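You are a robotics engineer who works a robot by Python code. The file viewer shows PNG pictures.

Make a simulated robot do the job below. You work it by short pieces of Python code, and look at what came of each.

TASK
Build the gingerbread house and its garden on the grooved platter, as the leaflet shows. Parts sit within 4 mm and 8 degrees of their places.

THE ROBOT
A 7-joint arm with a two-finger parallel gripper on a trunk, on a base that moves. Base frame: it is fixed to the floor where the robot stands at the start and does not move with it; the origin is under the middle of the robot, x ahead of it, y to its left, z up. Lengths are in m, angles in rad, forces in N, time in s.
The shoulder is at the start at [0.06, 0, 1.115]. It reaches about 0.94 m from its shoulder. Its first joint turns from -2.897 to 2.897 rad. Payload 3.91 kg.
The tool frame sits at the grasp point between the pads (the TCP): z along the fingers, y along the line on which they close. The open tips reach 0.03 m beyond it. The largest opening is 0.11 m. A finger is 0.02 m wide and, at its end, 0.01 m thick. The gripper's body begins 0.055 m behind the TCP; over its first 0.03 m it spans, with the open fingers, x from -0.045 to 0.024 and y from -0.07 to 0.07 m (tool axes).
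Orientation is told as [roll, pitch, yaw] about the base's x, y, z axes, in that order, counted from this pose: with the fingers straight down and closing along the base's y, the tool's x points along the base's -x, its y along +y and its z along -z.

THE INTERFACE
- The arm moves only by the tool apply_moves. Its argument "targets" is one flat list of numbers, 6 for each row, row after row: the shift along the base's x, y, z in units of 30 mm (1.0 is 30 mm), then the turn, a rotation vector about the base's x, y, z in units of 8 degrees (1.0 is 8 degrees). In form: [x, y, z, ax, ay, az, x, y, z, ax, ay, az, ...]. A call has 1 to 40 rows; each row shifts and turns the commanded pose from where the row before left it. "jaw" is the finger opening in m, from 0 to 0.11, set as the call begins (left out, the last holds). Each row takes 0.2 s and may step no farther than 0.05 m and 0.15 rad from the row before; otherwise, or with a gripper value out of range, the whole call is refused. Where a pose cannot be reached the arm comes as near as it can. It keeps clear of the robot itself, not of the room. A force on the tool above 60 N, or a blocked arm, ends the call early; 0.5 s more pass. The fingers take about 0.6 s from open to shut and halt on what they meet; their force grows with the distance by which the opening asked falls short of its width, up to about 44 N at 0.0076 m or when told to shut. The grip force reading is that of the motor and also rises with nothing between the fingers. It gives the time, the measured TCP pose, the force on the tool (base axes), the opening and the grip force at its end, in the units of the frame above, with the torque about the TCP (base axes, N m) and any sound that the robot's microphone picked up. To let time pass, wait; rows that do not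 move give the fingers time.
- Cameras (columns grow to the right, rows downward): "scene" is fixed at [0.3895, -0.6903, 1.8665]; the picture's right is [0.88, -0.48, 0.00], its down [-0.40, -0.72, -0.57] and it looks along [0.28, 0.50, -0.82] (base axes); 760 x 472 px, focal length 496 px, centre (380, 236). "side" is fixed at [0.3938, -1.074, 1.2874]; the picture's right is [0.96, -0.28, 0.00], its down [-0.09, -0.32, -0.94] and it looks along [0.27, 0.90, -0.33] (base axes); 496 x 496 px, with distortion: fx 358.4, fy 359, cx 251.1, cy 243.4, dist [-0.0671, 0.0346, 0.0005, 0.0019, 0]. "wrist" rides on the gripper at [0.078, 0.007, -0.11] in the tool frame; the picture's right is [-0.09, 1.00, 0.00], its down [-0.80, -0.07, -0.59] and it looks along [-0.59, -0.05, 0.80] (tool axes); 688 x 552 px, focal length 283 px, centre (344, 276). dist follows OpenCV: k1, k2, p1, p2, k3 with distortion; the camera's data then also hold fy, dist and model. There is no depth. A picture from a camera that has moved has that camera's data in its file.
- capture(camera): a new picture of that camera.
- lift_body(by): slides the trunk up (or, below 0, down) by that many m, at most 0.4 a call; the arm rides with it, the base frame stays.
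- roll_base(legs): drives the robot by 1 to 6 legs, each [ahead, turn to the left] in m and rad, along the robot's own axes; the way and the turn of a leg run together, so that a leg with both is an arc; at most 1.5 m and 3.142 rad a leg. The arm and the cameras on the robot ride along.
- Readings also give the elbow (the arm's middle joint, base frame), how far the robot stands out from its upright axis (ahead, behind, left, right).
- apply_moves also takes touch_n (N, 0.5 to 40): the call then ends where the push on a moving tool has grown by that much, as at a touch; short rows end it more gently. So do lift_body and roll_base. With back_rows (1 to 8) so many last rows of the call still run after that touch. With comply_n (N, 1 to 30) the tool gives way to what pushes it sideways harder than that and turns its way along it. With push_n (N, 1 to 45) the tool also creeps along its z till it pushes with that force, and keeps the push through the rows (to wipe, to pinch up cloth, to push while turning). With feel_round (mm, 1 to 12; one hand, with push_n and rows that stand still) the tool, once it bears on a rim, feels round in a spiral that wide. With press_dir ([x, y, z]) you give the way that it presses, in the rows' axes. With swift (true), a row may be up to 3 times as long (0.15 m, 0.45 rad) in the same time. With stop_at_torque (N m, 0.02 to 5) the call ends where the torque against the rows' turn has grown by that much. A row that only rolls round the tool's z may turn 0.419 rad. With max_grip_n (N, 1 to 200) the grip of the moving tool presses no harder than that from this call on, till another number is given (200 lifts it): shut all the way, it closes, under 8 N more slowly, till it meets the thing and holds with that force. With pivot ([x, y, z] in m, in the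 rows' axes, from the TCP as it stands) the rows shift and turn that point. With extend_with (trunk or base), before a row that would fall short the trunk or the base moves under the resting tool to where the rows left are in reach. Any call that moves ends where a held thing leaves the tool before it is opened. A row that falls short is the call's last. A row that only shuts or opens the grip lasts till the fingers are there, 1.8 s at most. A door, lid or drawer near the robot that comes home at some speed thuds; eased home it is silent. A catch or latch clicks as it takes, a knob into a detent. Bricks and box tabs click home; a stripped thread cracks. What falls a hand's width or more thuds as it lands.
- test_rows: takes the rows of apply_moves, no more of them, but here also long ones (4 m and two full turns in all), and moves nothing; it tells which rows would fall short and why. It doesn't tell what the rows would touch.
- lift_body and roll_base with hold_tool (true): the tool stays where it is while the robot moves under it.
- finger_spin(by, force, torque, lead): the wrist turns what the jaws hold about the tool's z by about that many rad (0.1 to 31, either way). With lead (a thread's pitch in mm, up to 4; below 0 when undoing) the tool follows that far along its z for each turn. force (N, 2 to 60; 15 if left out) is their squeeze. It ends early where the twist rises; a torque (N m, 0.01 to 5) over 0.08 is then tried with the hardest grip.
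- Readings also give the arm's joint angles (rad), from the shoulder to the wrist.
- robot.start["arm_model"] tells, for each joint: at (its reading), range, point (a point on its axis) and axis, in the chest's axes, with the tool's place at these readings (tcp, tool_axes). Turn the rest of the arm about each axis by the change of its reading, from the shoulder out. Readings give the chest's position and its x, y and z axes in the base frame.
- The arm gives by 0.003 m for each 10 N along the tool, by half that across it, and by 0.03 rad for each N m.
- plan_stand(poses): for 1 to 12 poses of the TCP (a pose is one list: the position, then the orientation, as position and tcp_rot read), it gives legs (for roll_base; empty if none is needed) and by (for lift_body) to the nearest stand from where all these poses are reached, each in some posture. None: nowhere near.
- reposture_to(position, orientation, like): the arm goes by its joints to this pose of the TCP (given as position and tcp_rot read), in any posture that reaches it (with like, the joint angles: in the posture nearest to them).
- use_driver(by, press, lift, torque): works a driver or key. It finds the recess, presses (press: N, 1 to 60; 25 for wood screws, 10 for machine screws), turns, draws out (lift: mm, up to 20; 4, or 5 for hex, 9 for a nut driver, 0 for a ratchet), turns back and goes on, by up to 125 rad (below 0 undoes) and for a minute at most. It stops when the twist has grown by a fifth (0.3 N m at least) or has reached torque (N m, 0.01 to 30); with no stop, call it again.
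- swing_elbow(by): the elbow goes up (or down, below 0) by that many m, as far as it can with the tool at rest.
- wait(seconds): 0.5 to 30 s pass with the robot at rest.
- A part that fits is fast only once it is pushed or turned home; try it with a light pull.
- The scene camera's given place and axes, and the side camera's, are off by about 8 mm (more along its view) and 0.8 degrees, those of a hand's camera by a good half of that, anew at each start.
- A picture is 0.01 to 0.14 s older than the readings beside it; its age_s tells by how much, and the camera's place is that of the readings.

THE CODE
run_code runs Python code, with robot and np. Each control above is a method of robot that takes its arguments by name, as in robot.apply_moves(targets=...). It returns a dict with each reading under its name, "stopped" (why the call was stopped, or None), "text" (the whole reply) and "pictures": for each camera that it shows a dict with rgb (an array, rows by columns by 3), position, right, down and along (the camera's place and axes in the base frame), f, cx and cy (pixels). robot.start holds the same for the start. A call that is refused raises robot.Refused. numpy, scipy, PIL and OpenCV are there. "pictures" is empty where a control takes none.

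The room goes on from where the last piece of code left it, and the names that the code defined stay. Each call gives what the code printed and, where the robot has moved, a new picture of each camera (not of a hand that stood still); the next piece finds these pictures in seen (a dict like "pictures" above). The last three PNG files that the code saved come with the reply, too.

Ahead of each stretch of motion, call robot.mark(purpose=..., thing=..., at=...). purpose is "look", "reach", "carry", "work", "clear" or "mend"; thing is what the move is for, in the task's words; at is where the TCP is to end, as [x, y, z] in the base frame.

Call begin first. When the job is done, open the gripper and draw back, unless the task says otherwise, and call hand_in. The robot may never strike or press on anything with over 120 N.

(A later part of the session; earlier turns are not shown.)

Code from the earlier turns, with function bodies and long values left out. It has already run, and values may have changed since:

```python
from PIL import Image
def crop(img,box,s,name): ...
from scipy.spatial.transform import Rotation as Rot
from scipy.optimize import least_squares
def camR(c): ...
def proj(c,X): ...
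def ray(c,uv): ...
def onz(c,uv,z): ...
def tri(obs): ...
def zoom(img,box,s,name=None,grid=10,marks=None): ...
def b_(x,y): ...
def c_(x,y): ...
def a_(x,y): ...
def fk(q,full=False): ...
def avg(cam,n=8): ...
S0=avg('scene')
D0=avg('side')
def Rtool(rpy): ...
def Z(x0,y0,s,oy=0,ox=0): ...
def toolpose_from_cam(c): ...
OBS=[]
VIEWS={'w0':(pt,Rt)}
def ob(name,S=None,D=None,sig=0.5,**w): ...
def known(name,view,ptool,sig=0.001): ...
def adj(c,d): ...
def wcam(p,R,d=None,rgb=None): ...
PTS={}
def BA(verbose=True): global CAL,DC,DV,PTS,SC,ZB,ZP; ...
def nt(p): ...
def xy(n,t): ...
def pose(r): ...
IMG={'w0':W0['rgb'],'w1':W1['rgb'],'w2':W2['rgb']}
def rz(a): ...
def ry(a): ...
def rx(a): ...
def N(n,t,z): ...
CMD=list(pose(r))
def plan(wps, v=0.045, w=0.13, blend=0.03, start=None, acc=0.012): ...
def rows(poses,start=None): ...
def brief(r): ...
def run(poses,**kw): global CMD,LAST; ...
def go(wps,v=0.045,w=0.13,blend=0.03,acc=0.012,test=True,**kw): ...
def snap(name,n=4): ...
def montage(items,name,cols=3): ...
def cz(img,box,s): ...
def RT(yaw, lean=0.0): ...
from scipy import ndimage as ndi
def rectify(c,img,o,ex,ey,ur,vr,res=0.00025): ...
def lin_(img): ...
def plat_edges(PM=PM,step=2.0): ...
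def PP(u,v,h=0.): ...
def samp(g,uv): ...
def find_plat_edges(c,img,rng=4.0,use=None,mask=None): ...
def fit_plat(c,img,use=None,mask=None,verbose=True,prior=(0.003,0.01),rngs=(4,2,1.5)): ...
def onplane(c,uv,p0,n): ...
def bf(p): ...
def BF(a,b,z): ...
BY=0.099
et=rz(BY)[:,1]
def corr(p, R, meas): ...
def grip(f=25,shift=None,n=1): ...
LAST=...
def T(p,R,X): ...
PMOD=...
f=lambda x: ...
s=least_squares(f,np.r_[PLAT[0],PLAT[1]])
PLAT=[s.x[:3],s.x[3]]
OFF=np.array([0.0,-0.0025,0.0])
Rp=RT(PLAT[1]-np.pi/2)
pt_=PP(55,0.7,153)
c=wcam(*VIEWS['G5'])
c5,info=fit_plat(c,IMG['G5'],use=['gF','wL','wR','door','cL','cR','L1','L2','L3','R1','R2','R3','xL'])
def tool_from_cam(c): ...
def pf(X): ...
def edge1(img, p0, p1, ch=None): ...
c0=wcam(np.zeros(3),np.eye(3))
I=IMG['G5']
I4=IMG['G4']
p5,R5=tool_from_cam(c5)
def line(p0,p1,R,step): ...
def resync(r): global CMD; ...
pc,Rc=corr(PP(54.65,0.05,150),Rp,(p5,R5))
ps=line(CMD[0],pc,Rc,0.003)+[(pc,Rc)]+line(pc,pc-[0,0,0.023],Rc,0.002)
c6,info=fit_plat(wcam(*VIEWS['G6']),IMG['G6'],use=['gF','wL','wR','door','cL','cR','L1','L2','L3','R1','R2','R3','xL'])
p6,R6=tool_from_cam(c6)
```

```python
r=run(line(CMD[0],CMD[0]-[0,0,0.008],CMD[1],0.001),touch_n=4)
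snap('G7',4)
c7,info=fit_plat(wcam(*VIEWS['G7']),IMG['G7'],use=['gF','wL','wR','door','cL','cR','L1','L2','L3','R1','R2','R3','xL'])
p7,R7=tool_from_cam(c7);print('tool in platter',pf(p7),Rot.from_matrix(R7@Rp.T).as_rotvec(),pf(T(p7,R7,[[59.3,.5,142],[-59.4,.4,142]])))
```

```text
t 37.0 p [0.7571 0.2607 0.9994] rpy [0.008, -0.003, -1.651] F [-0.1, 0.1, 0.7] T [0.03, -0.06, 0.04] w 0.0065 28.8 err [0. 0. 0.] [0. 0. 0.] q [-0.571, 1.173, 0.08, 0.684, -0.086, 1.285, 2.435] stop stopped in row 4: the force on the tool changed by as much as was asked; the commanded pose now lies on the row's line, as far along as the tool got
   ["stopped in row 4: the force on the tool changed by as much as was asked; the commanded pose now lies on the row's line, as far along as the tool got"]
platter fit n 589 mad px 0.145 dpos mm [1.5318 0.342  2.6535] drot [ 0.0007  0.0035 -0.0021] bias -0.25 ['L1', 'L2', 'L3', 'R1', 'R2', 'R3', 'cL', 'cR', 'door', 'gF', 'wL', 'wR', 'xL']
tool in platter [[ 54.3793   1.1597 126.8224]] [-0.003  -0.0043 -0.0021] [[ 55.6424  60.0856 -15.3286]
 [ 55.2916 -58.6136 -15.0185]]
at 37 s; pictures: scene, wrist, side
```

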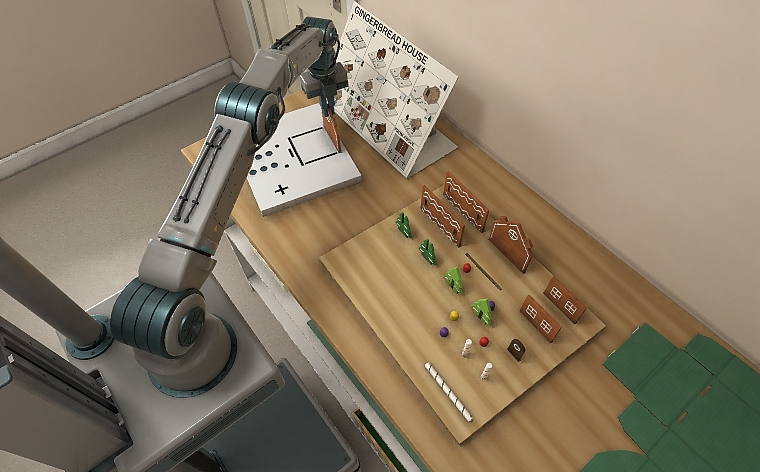

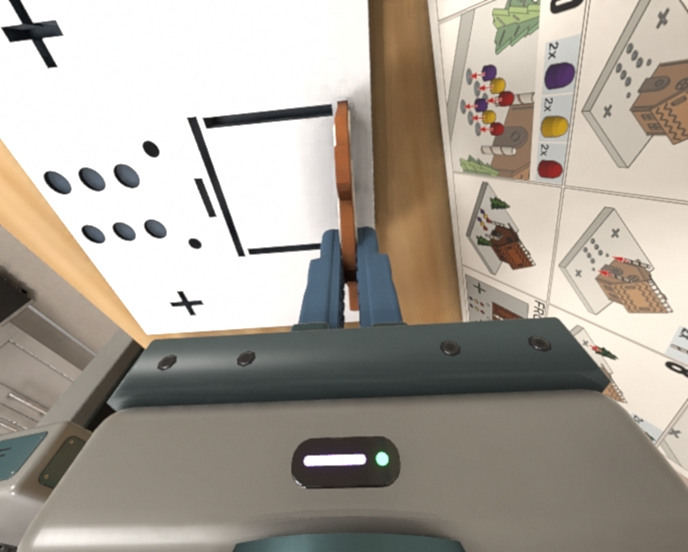

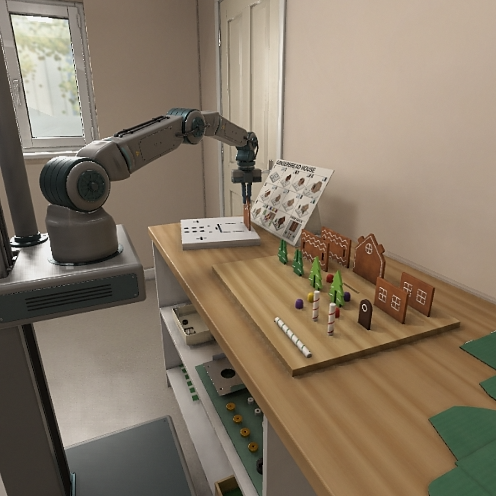

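```python
robot.mark(purpose="clear",thing="first gable wall",at=list(CMD[0]+[0,0,0.05]))
r=run([(CMD[0],CMD[1])]*2,jaw=0.026)
g2c=np.array([0.9488,-0.2934,0.9955])
robot.mark(purpose="reach",thing="second gable wall",at=list(g2c))
Rg=RT(BY-np.pi/2)
r=go([(CMD[0]+[0,0,0.055],CMD[1]),(np.array([0.80,0.08,1.07]),RT(-1.58)),(g2c+[0,0,0.045],Rg)],blend=[0.015,0.1])
snap('H1',5);zoom(IMG['H1'],(200,0,460,340),4,'a.png',grid=20)
```

```text
t 37.8 p [0.7566 0.2602 0.9992] rpy [0.008, -0.005, -1.651] F [0.0, 0.6, -0.5] T [-0.01, -0.01, 0.02] w 0.0263 0.1 err [-0.5 -0.5 -0.2] [-0.002   0.0002 -0.    ] q [-0.571, 1.169, 0.08, 0.693, -0.086, 1.279, 2.435] stop None
   ['mean force: [0.17, 0.14, 0.06]']
t 42.5 p [ 0.9489 -0.2903  1.0413] rpy [0.002, 0.003, -1.477] F [-0.6, 0.8, -0.3] T [-0.01, -0.01, 0.01] w 0.0263 0.1 err [0.1 3.1 0.8] [ 0.0032 -0.0017 -0.0052] q [0.274, 1.168, 0.094, 0.576, -0.086, 1.398, 1.41] stop None
at 42 s; pictures: scene, wrist, side, a.png
```

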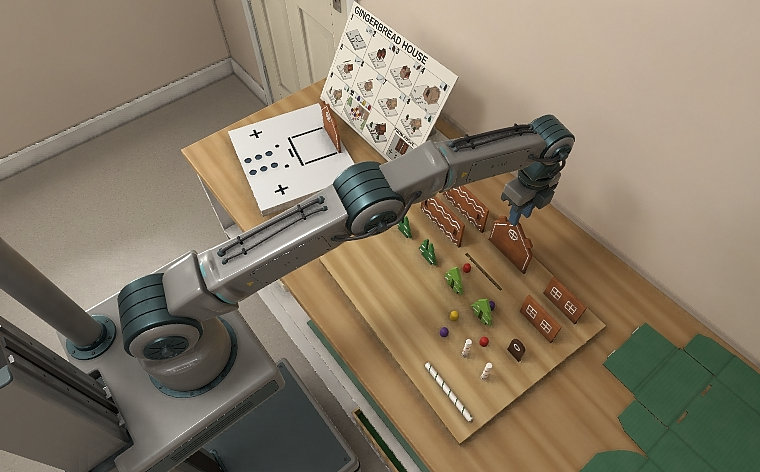

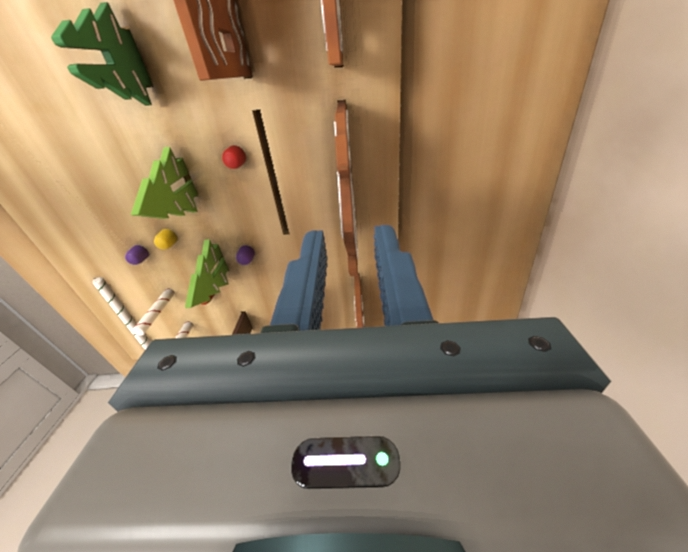

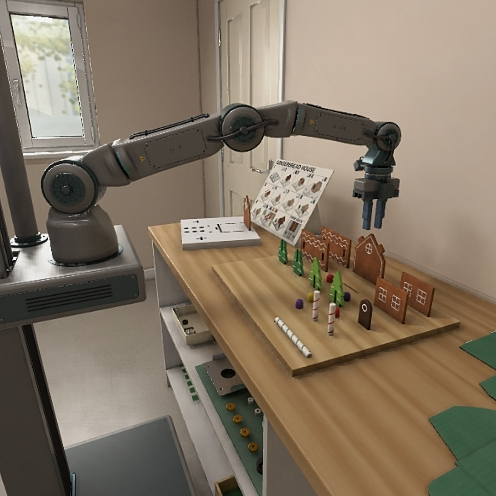

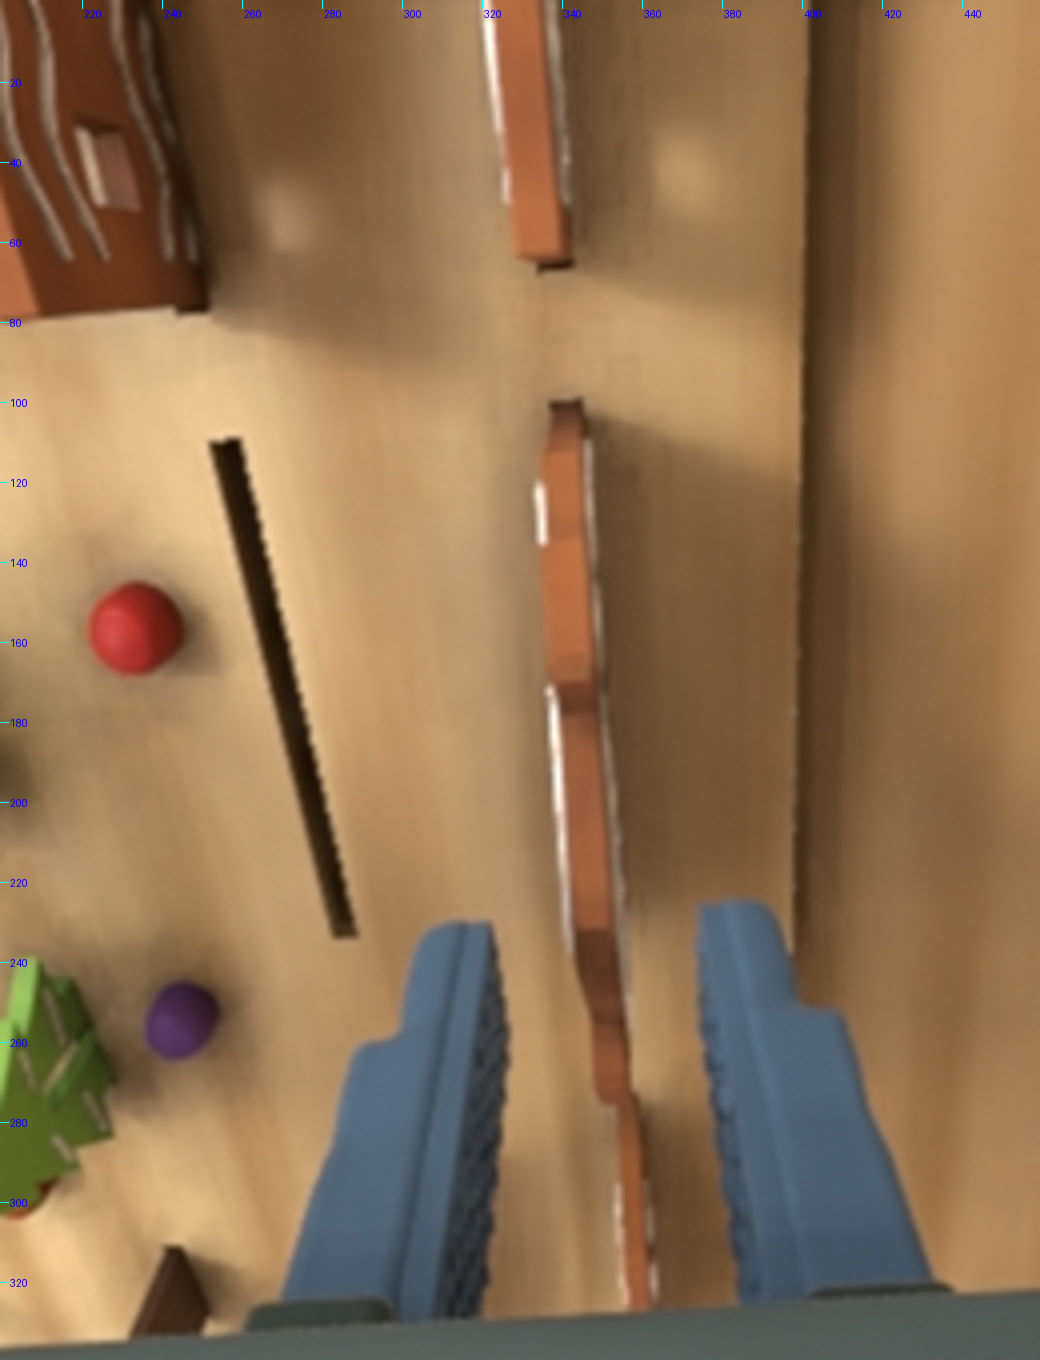

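```python
h1=Z(200,0,4);p,R=VIEWS['H1'];c=wcam(p,R)
for XY,z in [((566,400),ZB),((594,927),0.9975),((575,682),0.982),((612,1100),0.982),((555,270),ZB),((540,260),0.952),((517,5),0.952),((640,1300),0.94),((225,439),ZB),((345,938),ZB)]: print(bf(onz(c,h1(*XY),z)))
print(bf(p))
ob('red2',H1=h1(136,628));ob('purple2',H1=h1(181,1020));ob('yellow1',H1=(165,239.3),sig=.7);ob('purple1',H1=(136,255),sig=.7)
a=bf(onz(c,h1(566,400),ZB));b=bf(onz(c,h1(594,927),0.9975))
tg=BF((a[0]+b[0])/2,a[1]-60.2,996)
pc,Rc=corr(tg,Rg,(p,R))
r=go([(pc+[0,0,0.03],Rc),(pc,Rc)],v=0.02,acc=0.008,blend=0.01)
snap('H2',4);zoom(IMG['H2'],(280,60,430,335),5,'a.png')
```

```text
[ 914.4565 -326.0946  863.5951]
[ 914.8261 -382.6096  997.5   ]
[ 914.8676 -351.4996  982.    ]
[ 914.4825 -425.7517  982.    ]
[ 914.4894 -303.5968  863.5951]
[ 914.4469 -302.6191  952.    ]
[ 914.4956 -276.8354  952.    ]
[ 915.2671 -521.3952  940.    ]
[ 839.6255 -326.3242  863.5951]
[ 839.4484 -448.7138  863.5951]
[ 915.5609 -382.6663 1041.3   ]
t 44.1 p [ 0.9507 -0.2943  0.9979] rpy [-0.004, -0.005, -1.467] F [-0.8, 0.7, 0.8] T [-0.02, -0.02, 0.0] w 0.0263 0.1 err [2.4565 2.8014 2.7   ] [-0.0022  0.0018 -0.0004] q [0.278, 1.206, 0.086, 0.621, -0.087, 1.318, 1.4] stop None
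at 44 s; pictures: scene, wrist, side, a.png
```

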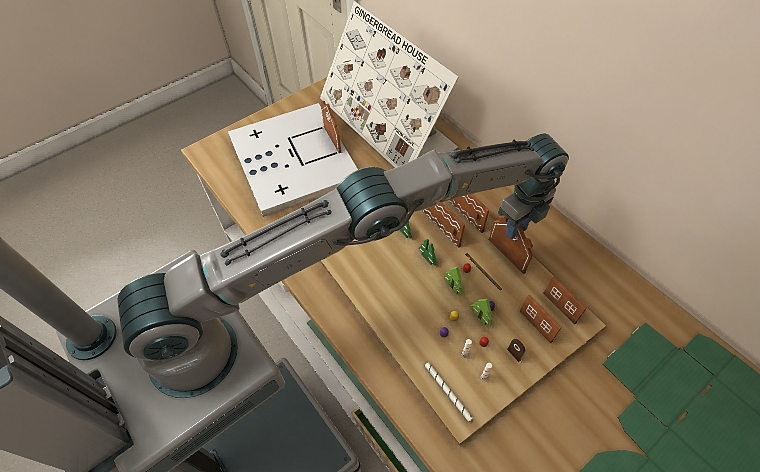

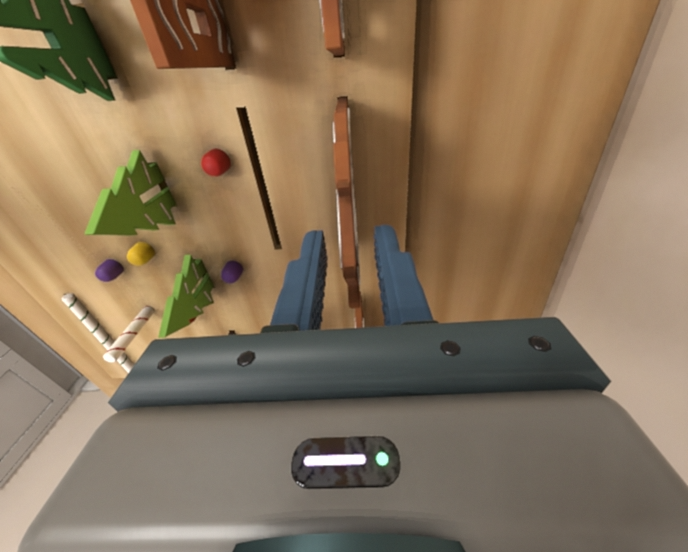

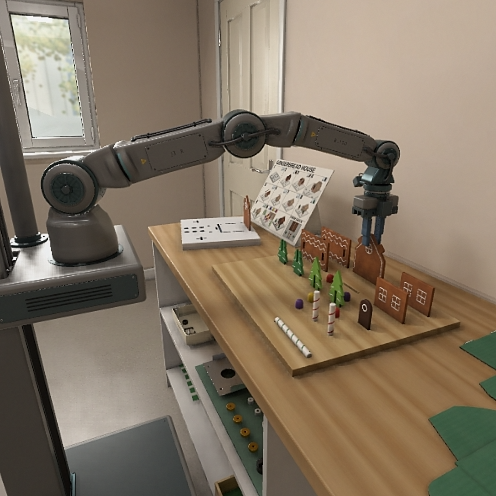

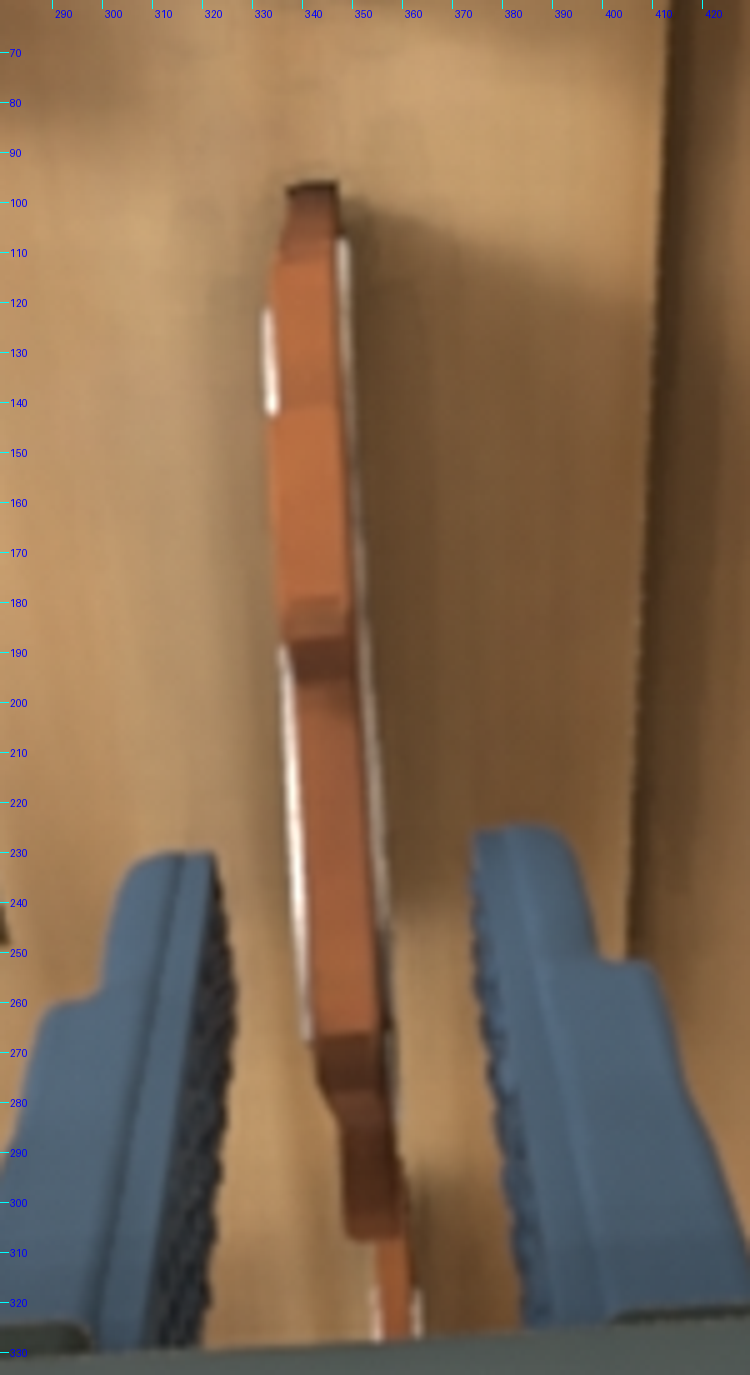

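```python
r=grip(25,CMD[1][:,1]*(-0.0003),n=4)
snap('H3',3)
if 0.002<r['width']<0.009:
    robot.mark(purpose="carry",thing="second gable wall",at=list(PP(-55,0,128)))
    p=pose(r)[0];OFF=p-CMD[0];ROFF=pose(r)[1]@CMD[1].T
    pt_=PP(-55.3,-1.3,153)-np.array([0.0005,0.001,0.002])
    r=go([(CMD[0]+[0,0,0.035],CMD[1]),(CMD[0]+[-0.07,0.0,0.135],CMD[1]),(np.array([0.72,0.04,1.125]),RT(-1.58)),(pt_+[0,-0.005,0.035],Rp),(pt_,Rp)],v=0.04,blend=[0.012,0.03,0.1,0.02],acc=0.008)
    snap('H5',6);zoom(IMG['H5'],(280,60,430,335),5,'a.png')
    c5,info=fit_plat(wcam(*VIEWS['H5']),IMG['H5'],use=['wL','wR','cL','cR','L1','L2','L3','R1','R2','R3','xL','xR'])
    p5,R5=tool_from_cam(c5);print('tool in platter',pf(p5),Rot.from_matrix(R5@Rp.T).as_rotvec())
```

```text
t 45.8 p [ 0.949  -0.2955  0.9971] rpy [-0.004, -0.003, -1.467] F [-0.1, 0.1, 0.9] T [0.0, -0.02, 0.0] w 0.0064 37.7 err [1.0548 1.6326 1.8994] [-0.0002  0.002  -0.0004] q [0.279, 1.203, 0.086, 0.634, -0.087, 1.311, 1.4] stop None
   ['mean force: [0.38, -0.3, 0.09]']
t 51.1 p [0.6491 0.2689 1.0262] rpy [0.001, 0.003, -1.656] F [0.1, 0.4, -0.7] T [-0.01, -0.02, 0.02] w 0.0064 37.6 err [ 1.0225  2.4369 -0.0158] [ 0.0029 -0.0012 -0.0051] q [-0.648, 0.885, 0.127, 1.197, -0.11, 1.063, 2.595] stop None
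platter fit n 491 mad px 0.104 dpos mm [ 1.2729 -0.9574  1.9584] drot [ 0.0023  0.0017 -0.0014] bias -0.1 ['L1', 'L2', 'L3', 'R1', 'R2', 'R3', 'cL', 'cR', 'wL', 'wR', 'xL', 'xR']
tool in platter [[-53.8563  -0.4434 152.7875]] [ 0.0052  0.0004 -0.0065]
at 51 s; pictures: scene, wrist, side, a.png
```

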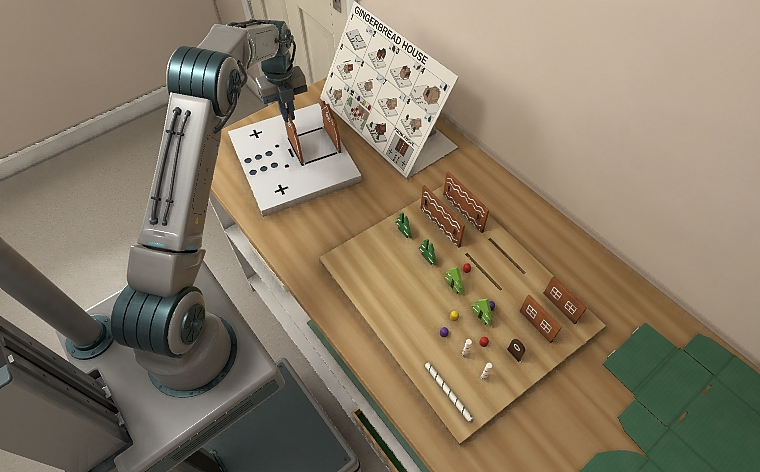

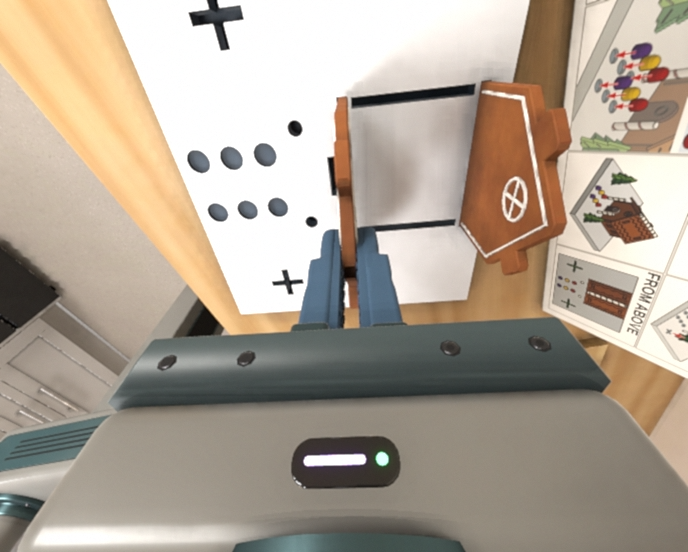

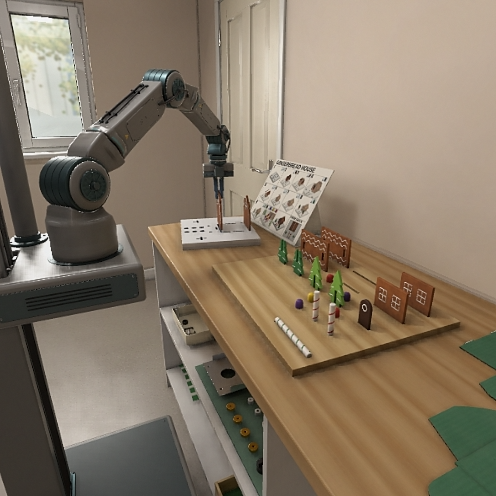

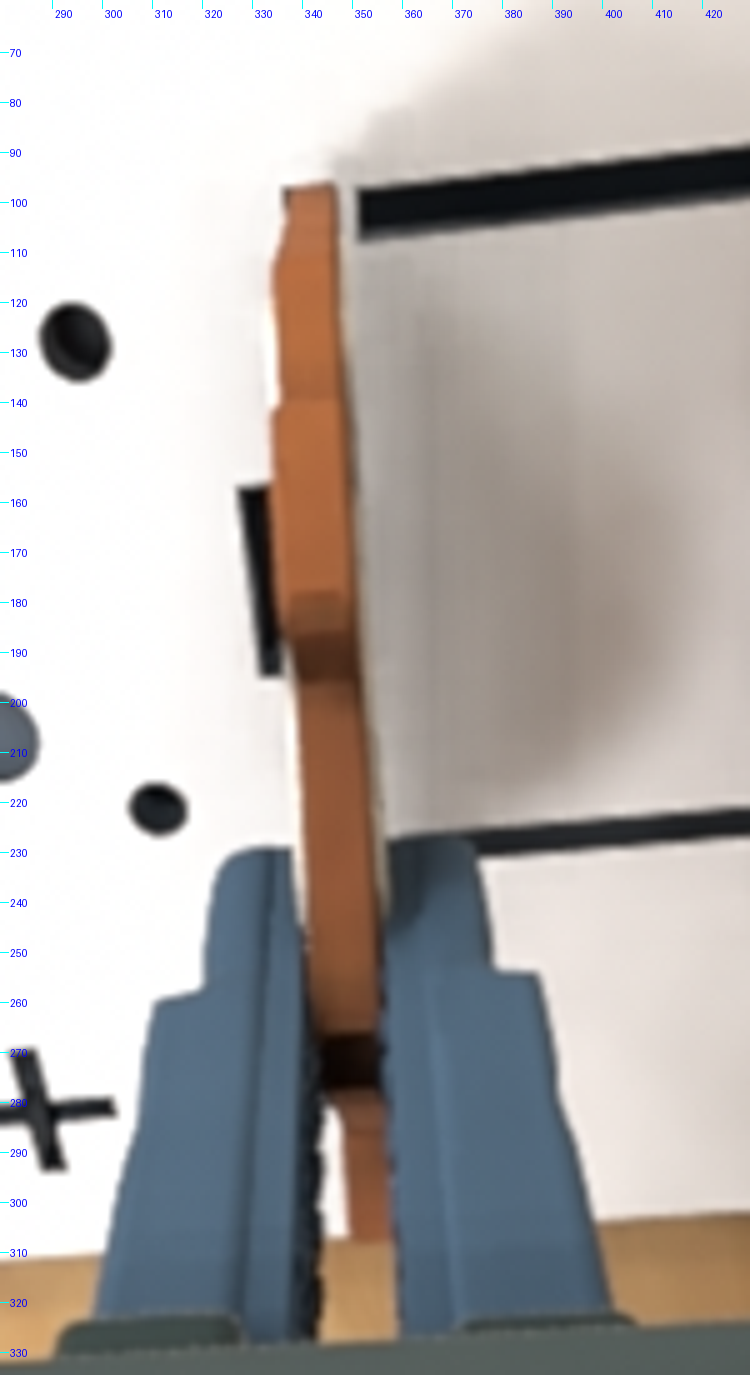

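```python
I=IMG['H5'];e=edge1(I,(342,92),(342,100));a=edge1(I,(333,102),(341,102));b=edge1(I,(343,100),(349,100))
print(e,a,b,onz(c0,e,0.143)*1000,onz(c0,a,0.113)*1000,onz(c0,b,0.122)*1000)
xe=onz(c0,e,0.143)[0]*1000
pc,Rc=corr(PP(-55.2,59.6-xe,148),Rp,(p5,R5))
ps=line(CMD[0],pc,Rc,0.003)+[(pc,Rc)]+line(pc,pc-[0,0,0.026],Rc,0.002)
r=run(ps,touch_n=4)
snap('H6',4);zoom(IMG['H6'],(300,70,400,170),8,'a.png')
c6,info=fit_plat(wcam(*VIEWS['H6']),IMG['H6'],use=['wL','wR','cL','cR','L1','L2','L3','R1','R2','R3','xL','xR'])
p6,R6=tool_from_cam(c6);print('tool in platter',pf(p6),Rot.from_matrix(R6@Rp.T).as_rotvec())
```

```text
[342.      96.2883] [336.3502 102.    ] [347.4199 100.    ] [ 60.7315   0.0009 143.    ] [ 59.9778  -3.4499 113.    ] [ 59.7244   3.9324 122.    ]
t 55.0 p [0.6479 0.2678 1.0026] rpy [-0.001, -0.004, -1.65] F [0.5, 0.5, 0.7] T [0.01, -0.06, -0.03] w 0.0064 36.9 err [0. 0. 0.] [0. 0. 0.] q [-0.654, 0.916, 0.119, 1.21, -0.112, 1.025, 2.592] stop stopped in row 17: the force on the tool changed by as much as was asked; the commanded pose now lies on the row's line, as far along as the tool got
   ["stopped in row 17: the force on the tool changed by as much as was asked; the commanded pose now lies on the row's line, as far along as the tool got"]
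platter fit n 472 mad px 0.132 dpos mm [ 0.5859 -0.1268  0.1836] drot [0.0017 0.0017 0.0003] bias -0.1 ['L1', 'L2', 'L3', 'R1', 'R2', 'R3', 'cL', 'cR', 'wL', 'wR', 'xL', 'xR']
tool in platter [[-55.5847  -0.9363 127.457 ]] [-0.0022  0.0031  0.0012]
at 55 s; pictures: scene, wrist, side, a.png
```

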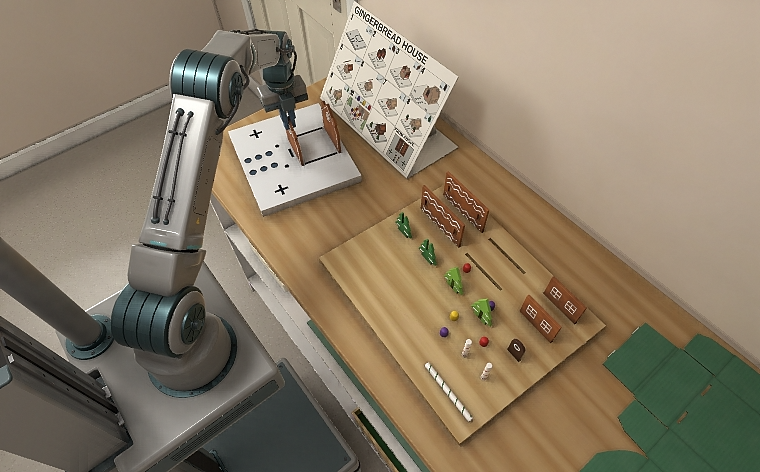

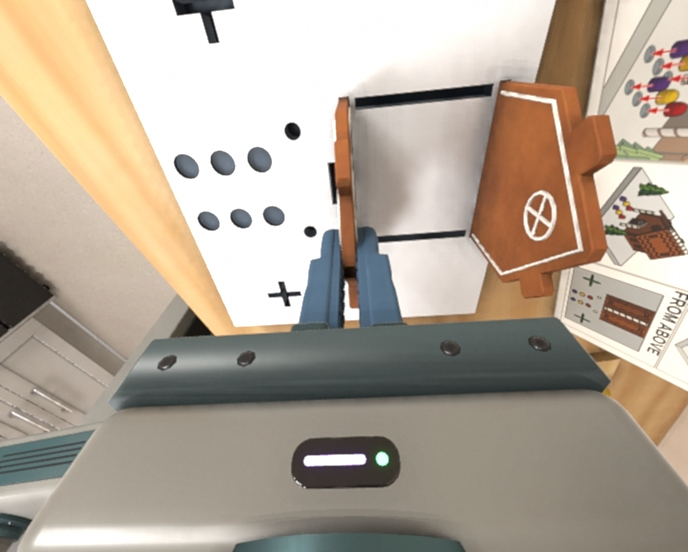

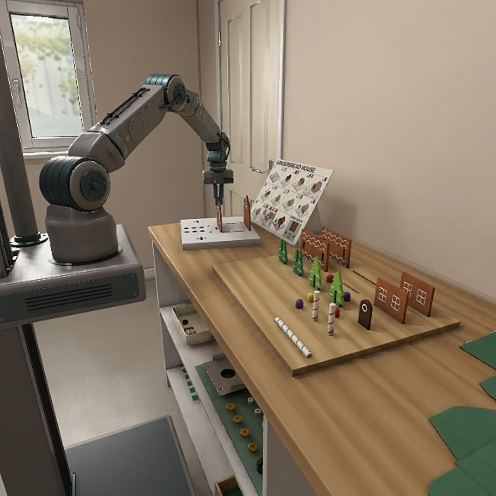

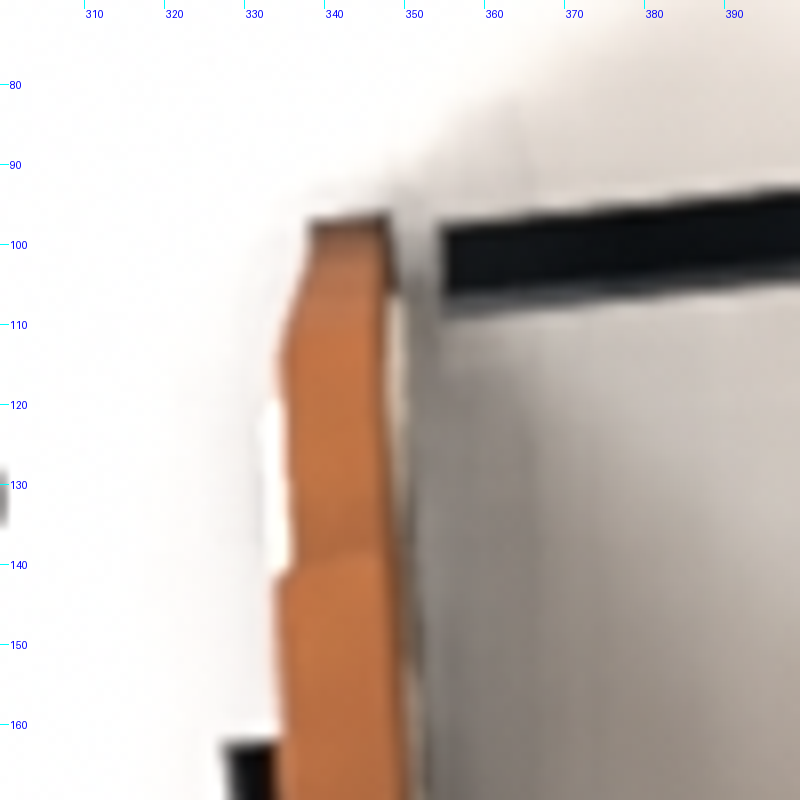

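```python
c5h,_=fit_plat(wcam(*VIEWS['H5']),IMG['H5'],use=['wL','wR','cL','cR','L1','L2','L3','R1','R2','R3','xL','xR'],verbose=False);c6h=c6
from PIL import ImageDraw
def rectimg(c,img,o,ex,ey,ur,vr,res,tick=10,lab=20):
    im,us,vs=rectify(c,img,o,ex,ey,np.array(ur)/1000,np.array(vr)/1000,res/1000)
    im=Image.fromarray(im[::-1].copy());d=ImageDraw.Draw(im);H=im.height
    for u in range(int(np.ceil(ur[0]/tick))*tick,int(ur[1]),tick):
        for v in range(int(np.ceil(vr[0]/tick))*tick,int(vr[1]),tick):
            x=(u-ur[0])/res;y=H-1-(v-vr[0])/res;d.ellipse([x-1,y-1,x+1,y+1],fill=(0,255,255))
        if u%lab==0: d.text(((u-ur[0])/res+2,2),str(u),fill=(0,0,255))
    for v in range(int(np.ceil(vr[0]/lab))*lab,int(vr[1]),lab): d.text((2,H-1-(v-vr[0])/res),str(v),fill=(0,0,255))
    return im
pu,pv_=rz(PLAT[1])[:,0],rz(PLAT[1])[:,1];ez=np.array([0,0,1.])
montage([rectimg(cc,IMG[k],PP(52,0),pv_,ez,(-70,70),(-5,140),0.2) for cc,k in((c5h,'H5'),(c6h,'H6'))],'a.png',2)
montage([rectimg(SC,S0['rgb'],BF(a,0,0),-et,ez,(490,625),(855,955),0.2) for a in (836.5,911.5)]+[rectimg(DC,D0['rgb'],BF(a,0,0),-et,ez,(490,625),(855,955),0.2) for a in (836.5,911.5)],'b.png',2)
montage([rectimg(SC,S0['rgb'],BF(a,0,0),-et,ez,(140,315),(855,965),0.25) for a in (836.5,911.5)]+[rectimg(DC,D0['rgb'],BF(836.5,0,0),-et,ez,(140,315),(855,965),0.25),rectimg(wcam(*VIEWS['H1']),IMG['H1'],BF(842.5,0,0),-et,ez,(140,315),(855,965),0.25)],'c.png',2)
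```

```text
at 55 s; pictures: a.png, b.png, c.png
```

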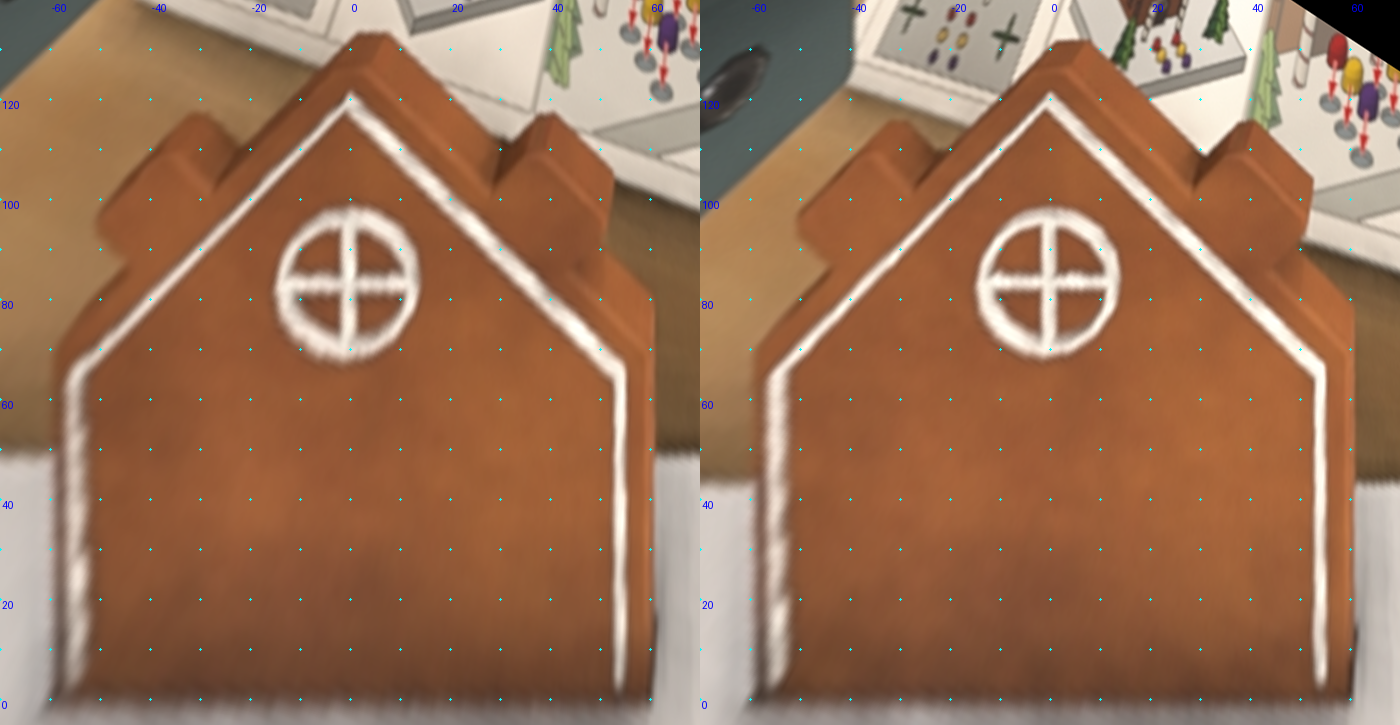

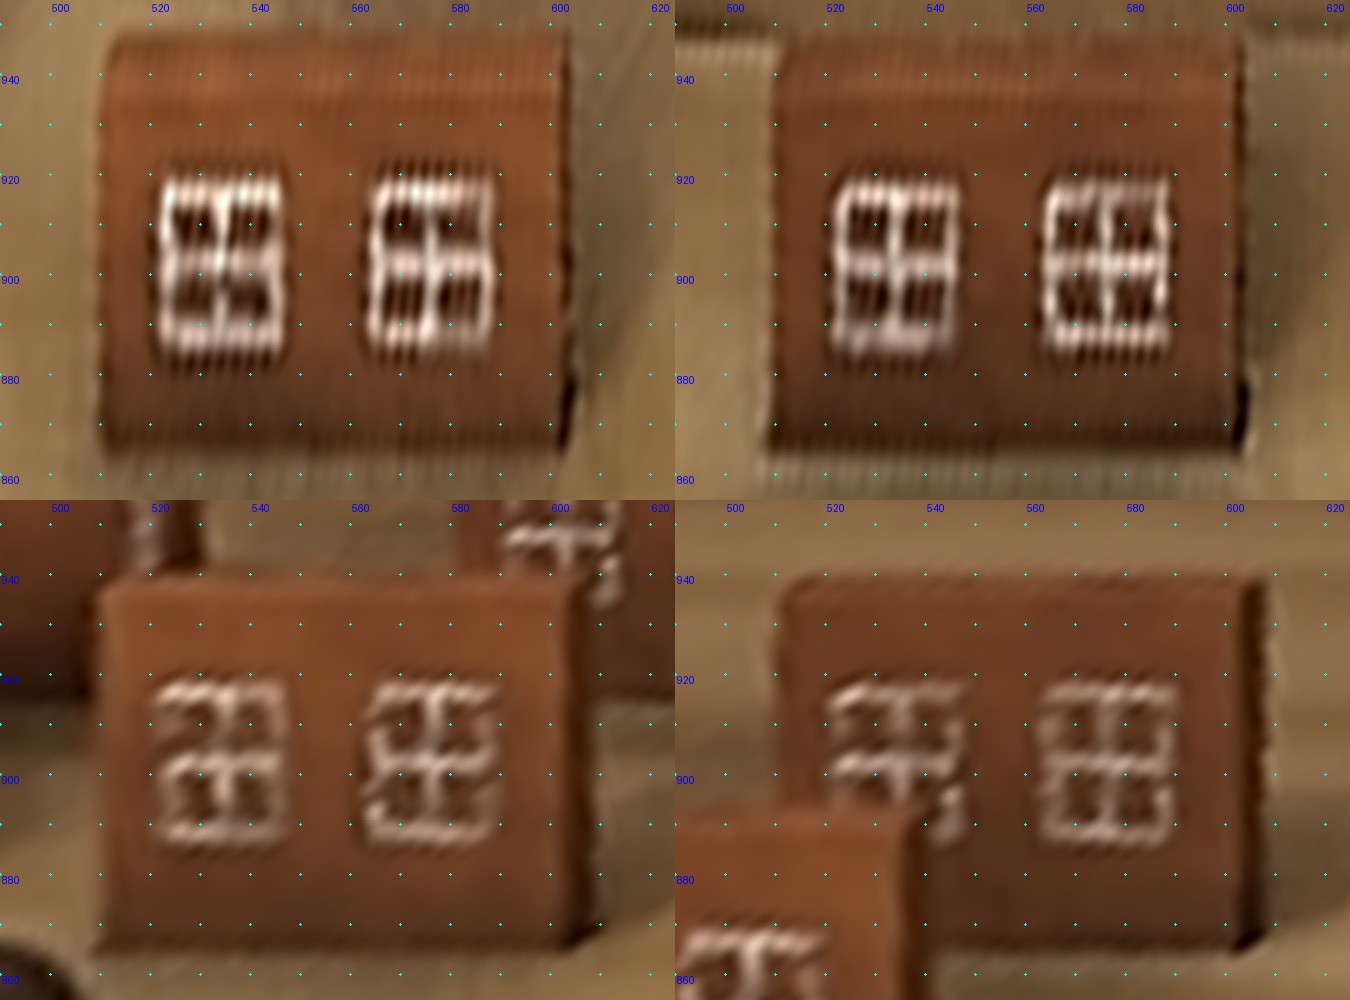

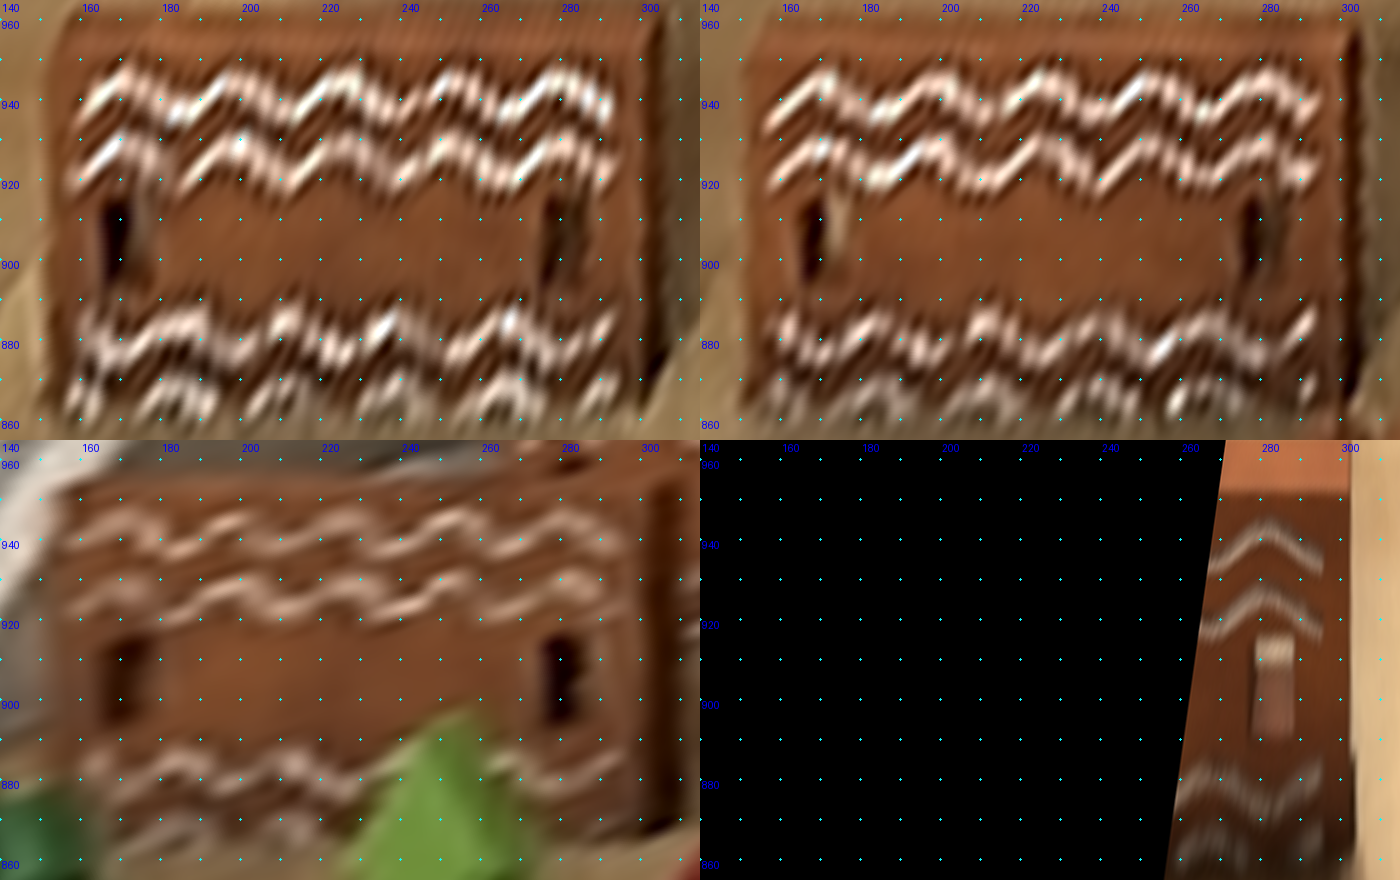

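```python
def addplat(view,cc,names):
    for nme in names: ob(nme,sig=0.2,**{view:tuple(proj(cc,PP(*PMOD[nme]))[0])})
nms=['P_R1','P_R3','P_L1','P_L3','P_cR','P_cL','P_xR','P_door']
cG5,_=fit_plat(wcam(*VIEWS['G5']),IMG['G5'],use=['gF','wL','wR','door','cL','cR','L1','L2','L3','R1','R2','R3','xL','xR'],verbose=False)
addplat('G5',cG5,nms+['P_xL']);addplat('G7',c7,nms+['P_xL']);addplat('H5',c5h,nms+['P_xL']);addplat('H6',c6h,nms)
ALLV=dict(VIEWS);used={o[1] for o in OBS};VIEWS={k:v for k,v in VIEWS.items() if k in used}
s=BA();VIEWS=ALLV
f=lambda x:np.concatenate([(x[:3]+rz(x[3])@np.array([u,v,0])/1000-PTS[k]) for k,(u,v) in PMOD.items()])
s=least_squares(f,np.r_[PLAT[0],PLAT[1]]);print(s.x,np.abs(s.fun).max(),np.linalg.norm(PTS['P_xL']-PTS['P_xR']))
pw2=(np.array([0.4483,-0.4506,1.1443]),Rtool([-0.002,-0.002,0.155]));cw=wcam(*pw2)
zoom(IMG['w2'],(280,70,660,170),4,'a.png')
bc=np.array([0.179,-0.2327,0]);hb=rz(0.1557)
for uv,z in [((615,93),0.112),((500,104),0.112),((420,113),0.112),((308,123),0.112),((200,134),0.112),((400,119),0.174),((315,127),0.174),((365,99),0.22),((505,87),0.22)]: print((onz(cw,uv,z)-bc)@hb)
```

```text
cal [[-0.0058 -0.0105  0.0128 -0.0019  0.0161 -0.0141]
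 [-0.0011  0.0042 -0.0035  0.0042  0.0009  0.005 ]
 [ 0.0001 -0.0014  0.0032  0.0107 -0.0004  0.0009]] ZP,ZB 0.8745171496968858 0.863653426404114 cost 33.67851386157824
[ 0.7037  0.2643  0.8745 -0.0801] 0.0004027829095772928 0.22936724128857172
[0.309 0.636 0.112]
[0.3073 0.2608 0.112 ]
[ 0.3102 -0.0105  0.112 ]
[ 0.3062 -0.4068  0.112 ]
[ 0.3066 -0.808   0.112 ]
[ 0.3134 -0.089   0.174 ]
[ 0.312  -0.3766  0.174 ]
[ 0.2421 -0.2052  0.22  ]
[0.2489 0.2168 0.22  ]
at 55 s; pictures: a.png
```

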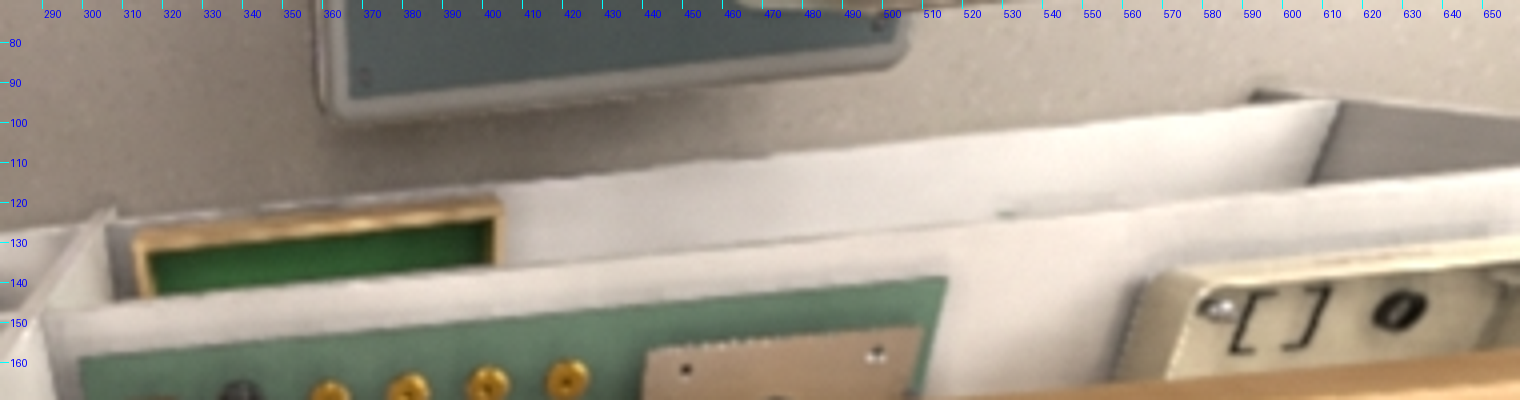

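```python
PLAT=[s.x[:3],s.x[3]]
def box(x0,x1,y0,y1,z): return [[x1,y,z] for y in np.linspace(y0,y1,6)]
mk=box(0,.258,-.24,.24,0.03)+box(0,.258,-.24,.24,0.15)+box(0,.29,-.24,.24,0.03)+box(0,.245,-.22,.22,0.22)
montage([zoom(S0['rgb'],(190,310,310,472),6,marks=proj(SC,mk)),zoom(D0['rgb'],(80,370,180,496),7,marks=proj(DC,mk))],'a.png',2)
print(tri([(SC,(222,332)),(DC,(129,387))]),tri([(SC,(219.3,337.7)),(DC,(123.6,389.8))]),tri([(SC,(258.5,434.5)),(DC,(119.3,469.8))]))
for uv in [(139,437),(135.5,403),(138,470)]:
    print([onz(DC,uv,z) for z in (0.02,0.1,0.17)])
print(LAST['stands out'])
```

```text
(array([0.2319, 0.2006, 0.2463]), [0.002, 0.002]) (array([0.2146, 0.1808, 0.2534]), [0.0006, 0.0006]) (array([ 0.2146, -0.19  ,  0.2568]), [0.0005, 0.0005])
[array([0.2479, 0.1505, 0.02  ]), array([0.2571, 0.0733, 0.1   ]), array([0.2651, 0.0057, 0.17  ])]
[array([0.232 , 0.3566, 0.02  ]), array([0.2422, 0.2663, 0.1   ]), array([0.2511, 0.1873, 0.17  ])]
[array([ 0.244 , -0.0071,  0.02  ]), array([ 0.2534, -0.0744,  0.1   ]), array([ 0.2617, -0.1333,  0.17  ])]
[0.602, 0.258, 0.524, 0.258]
at 55 s; pictures: a.png
```

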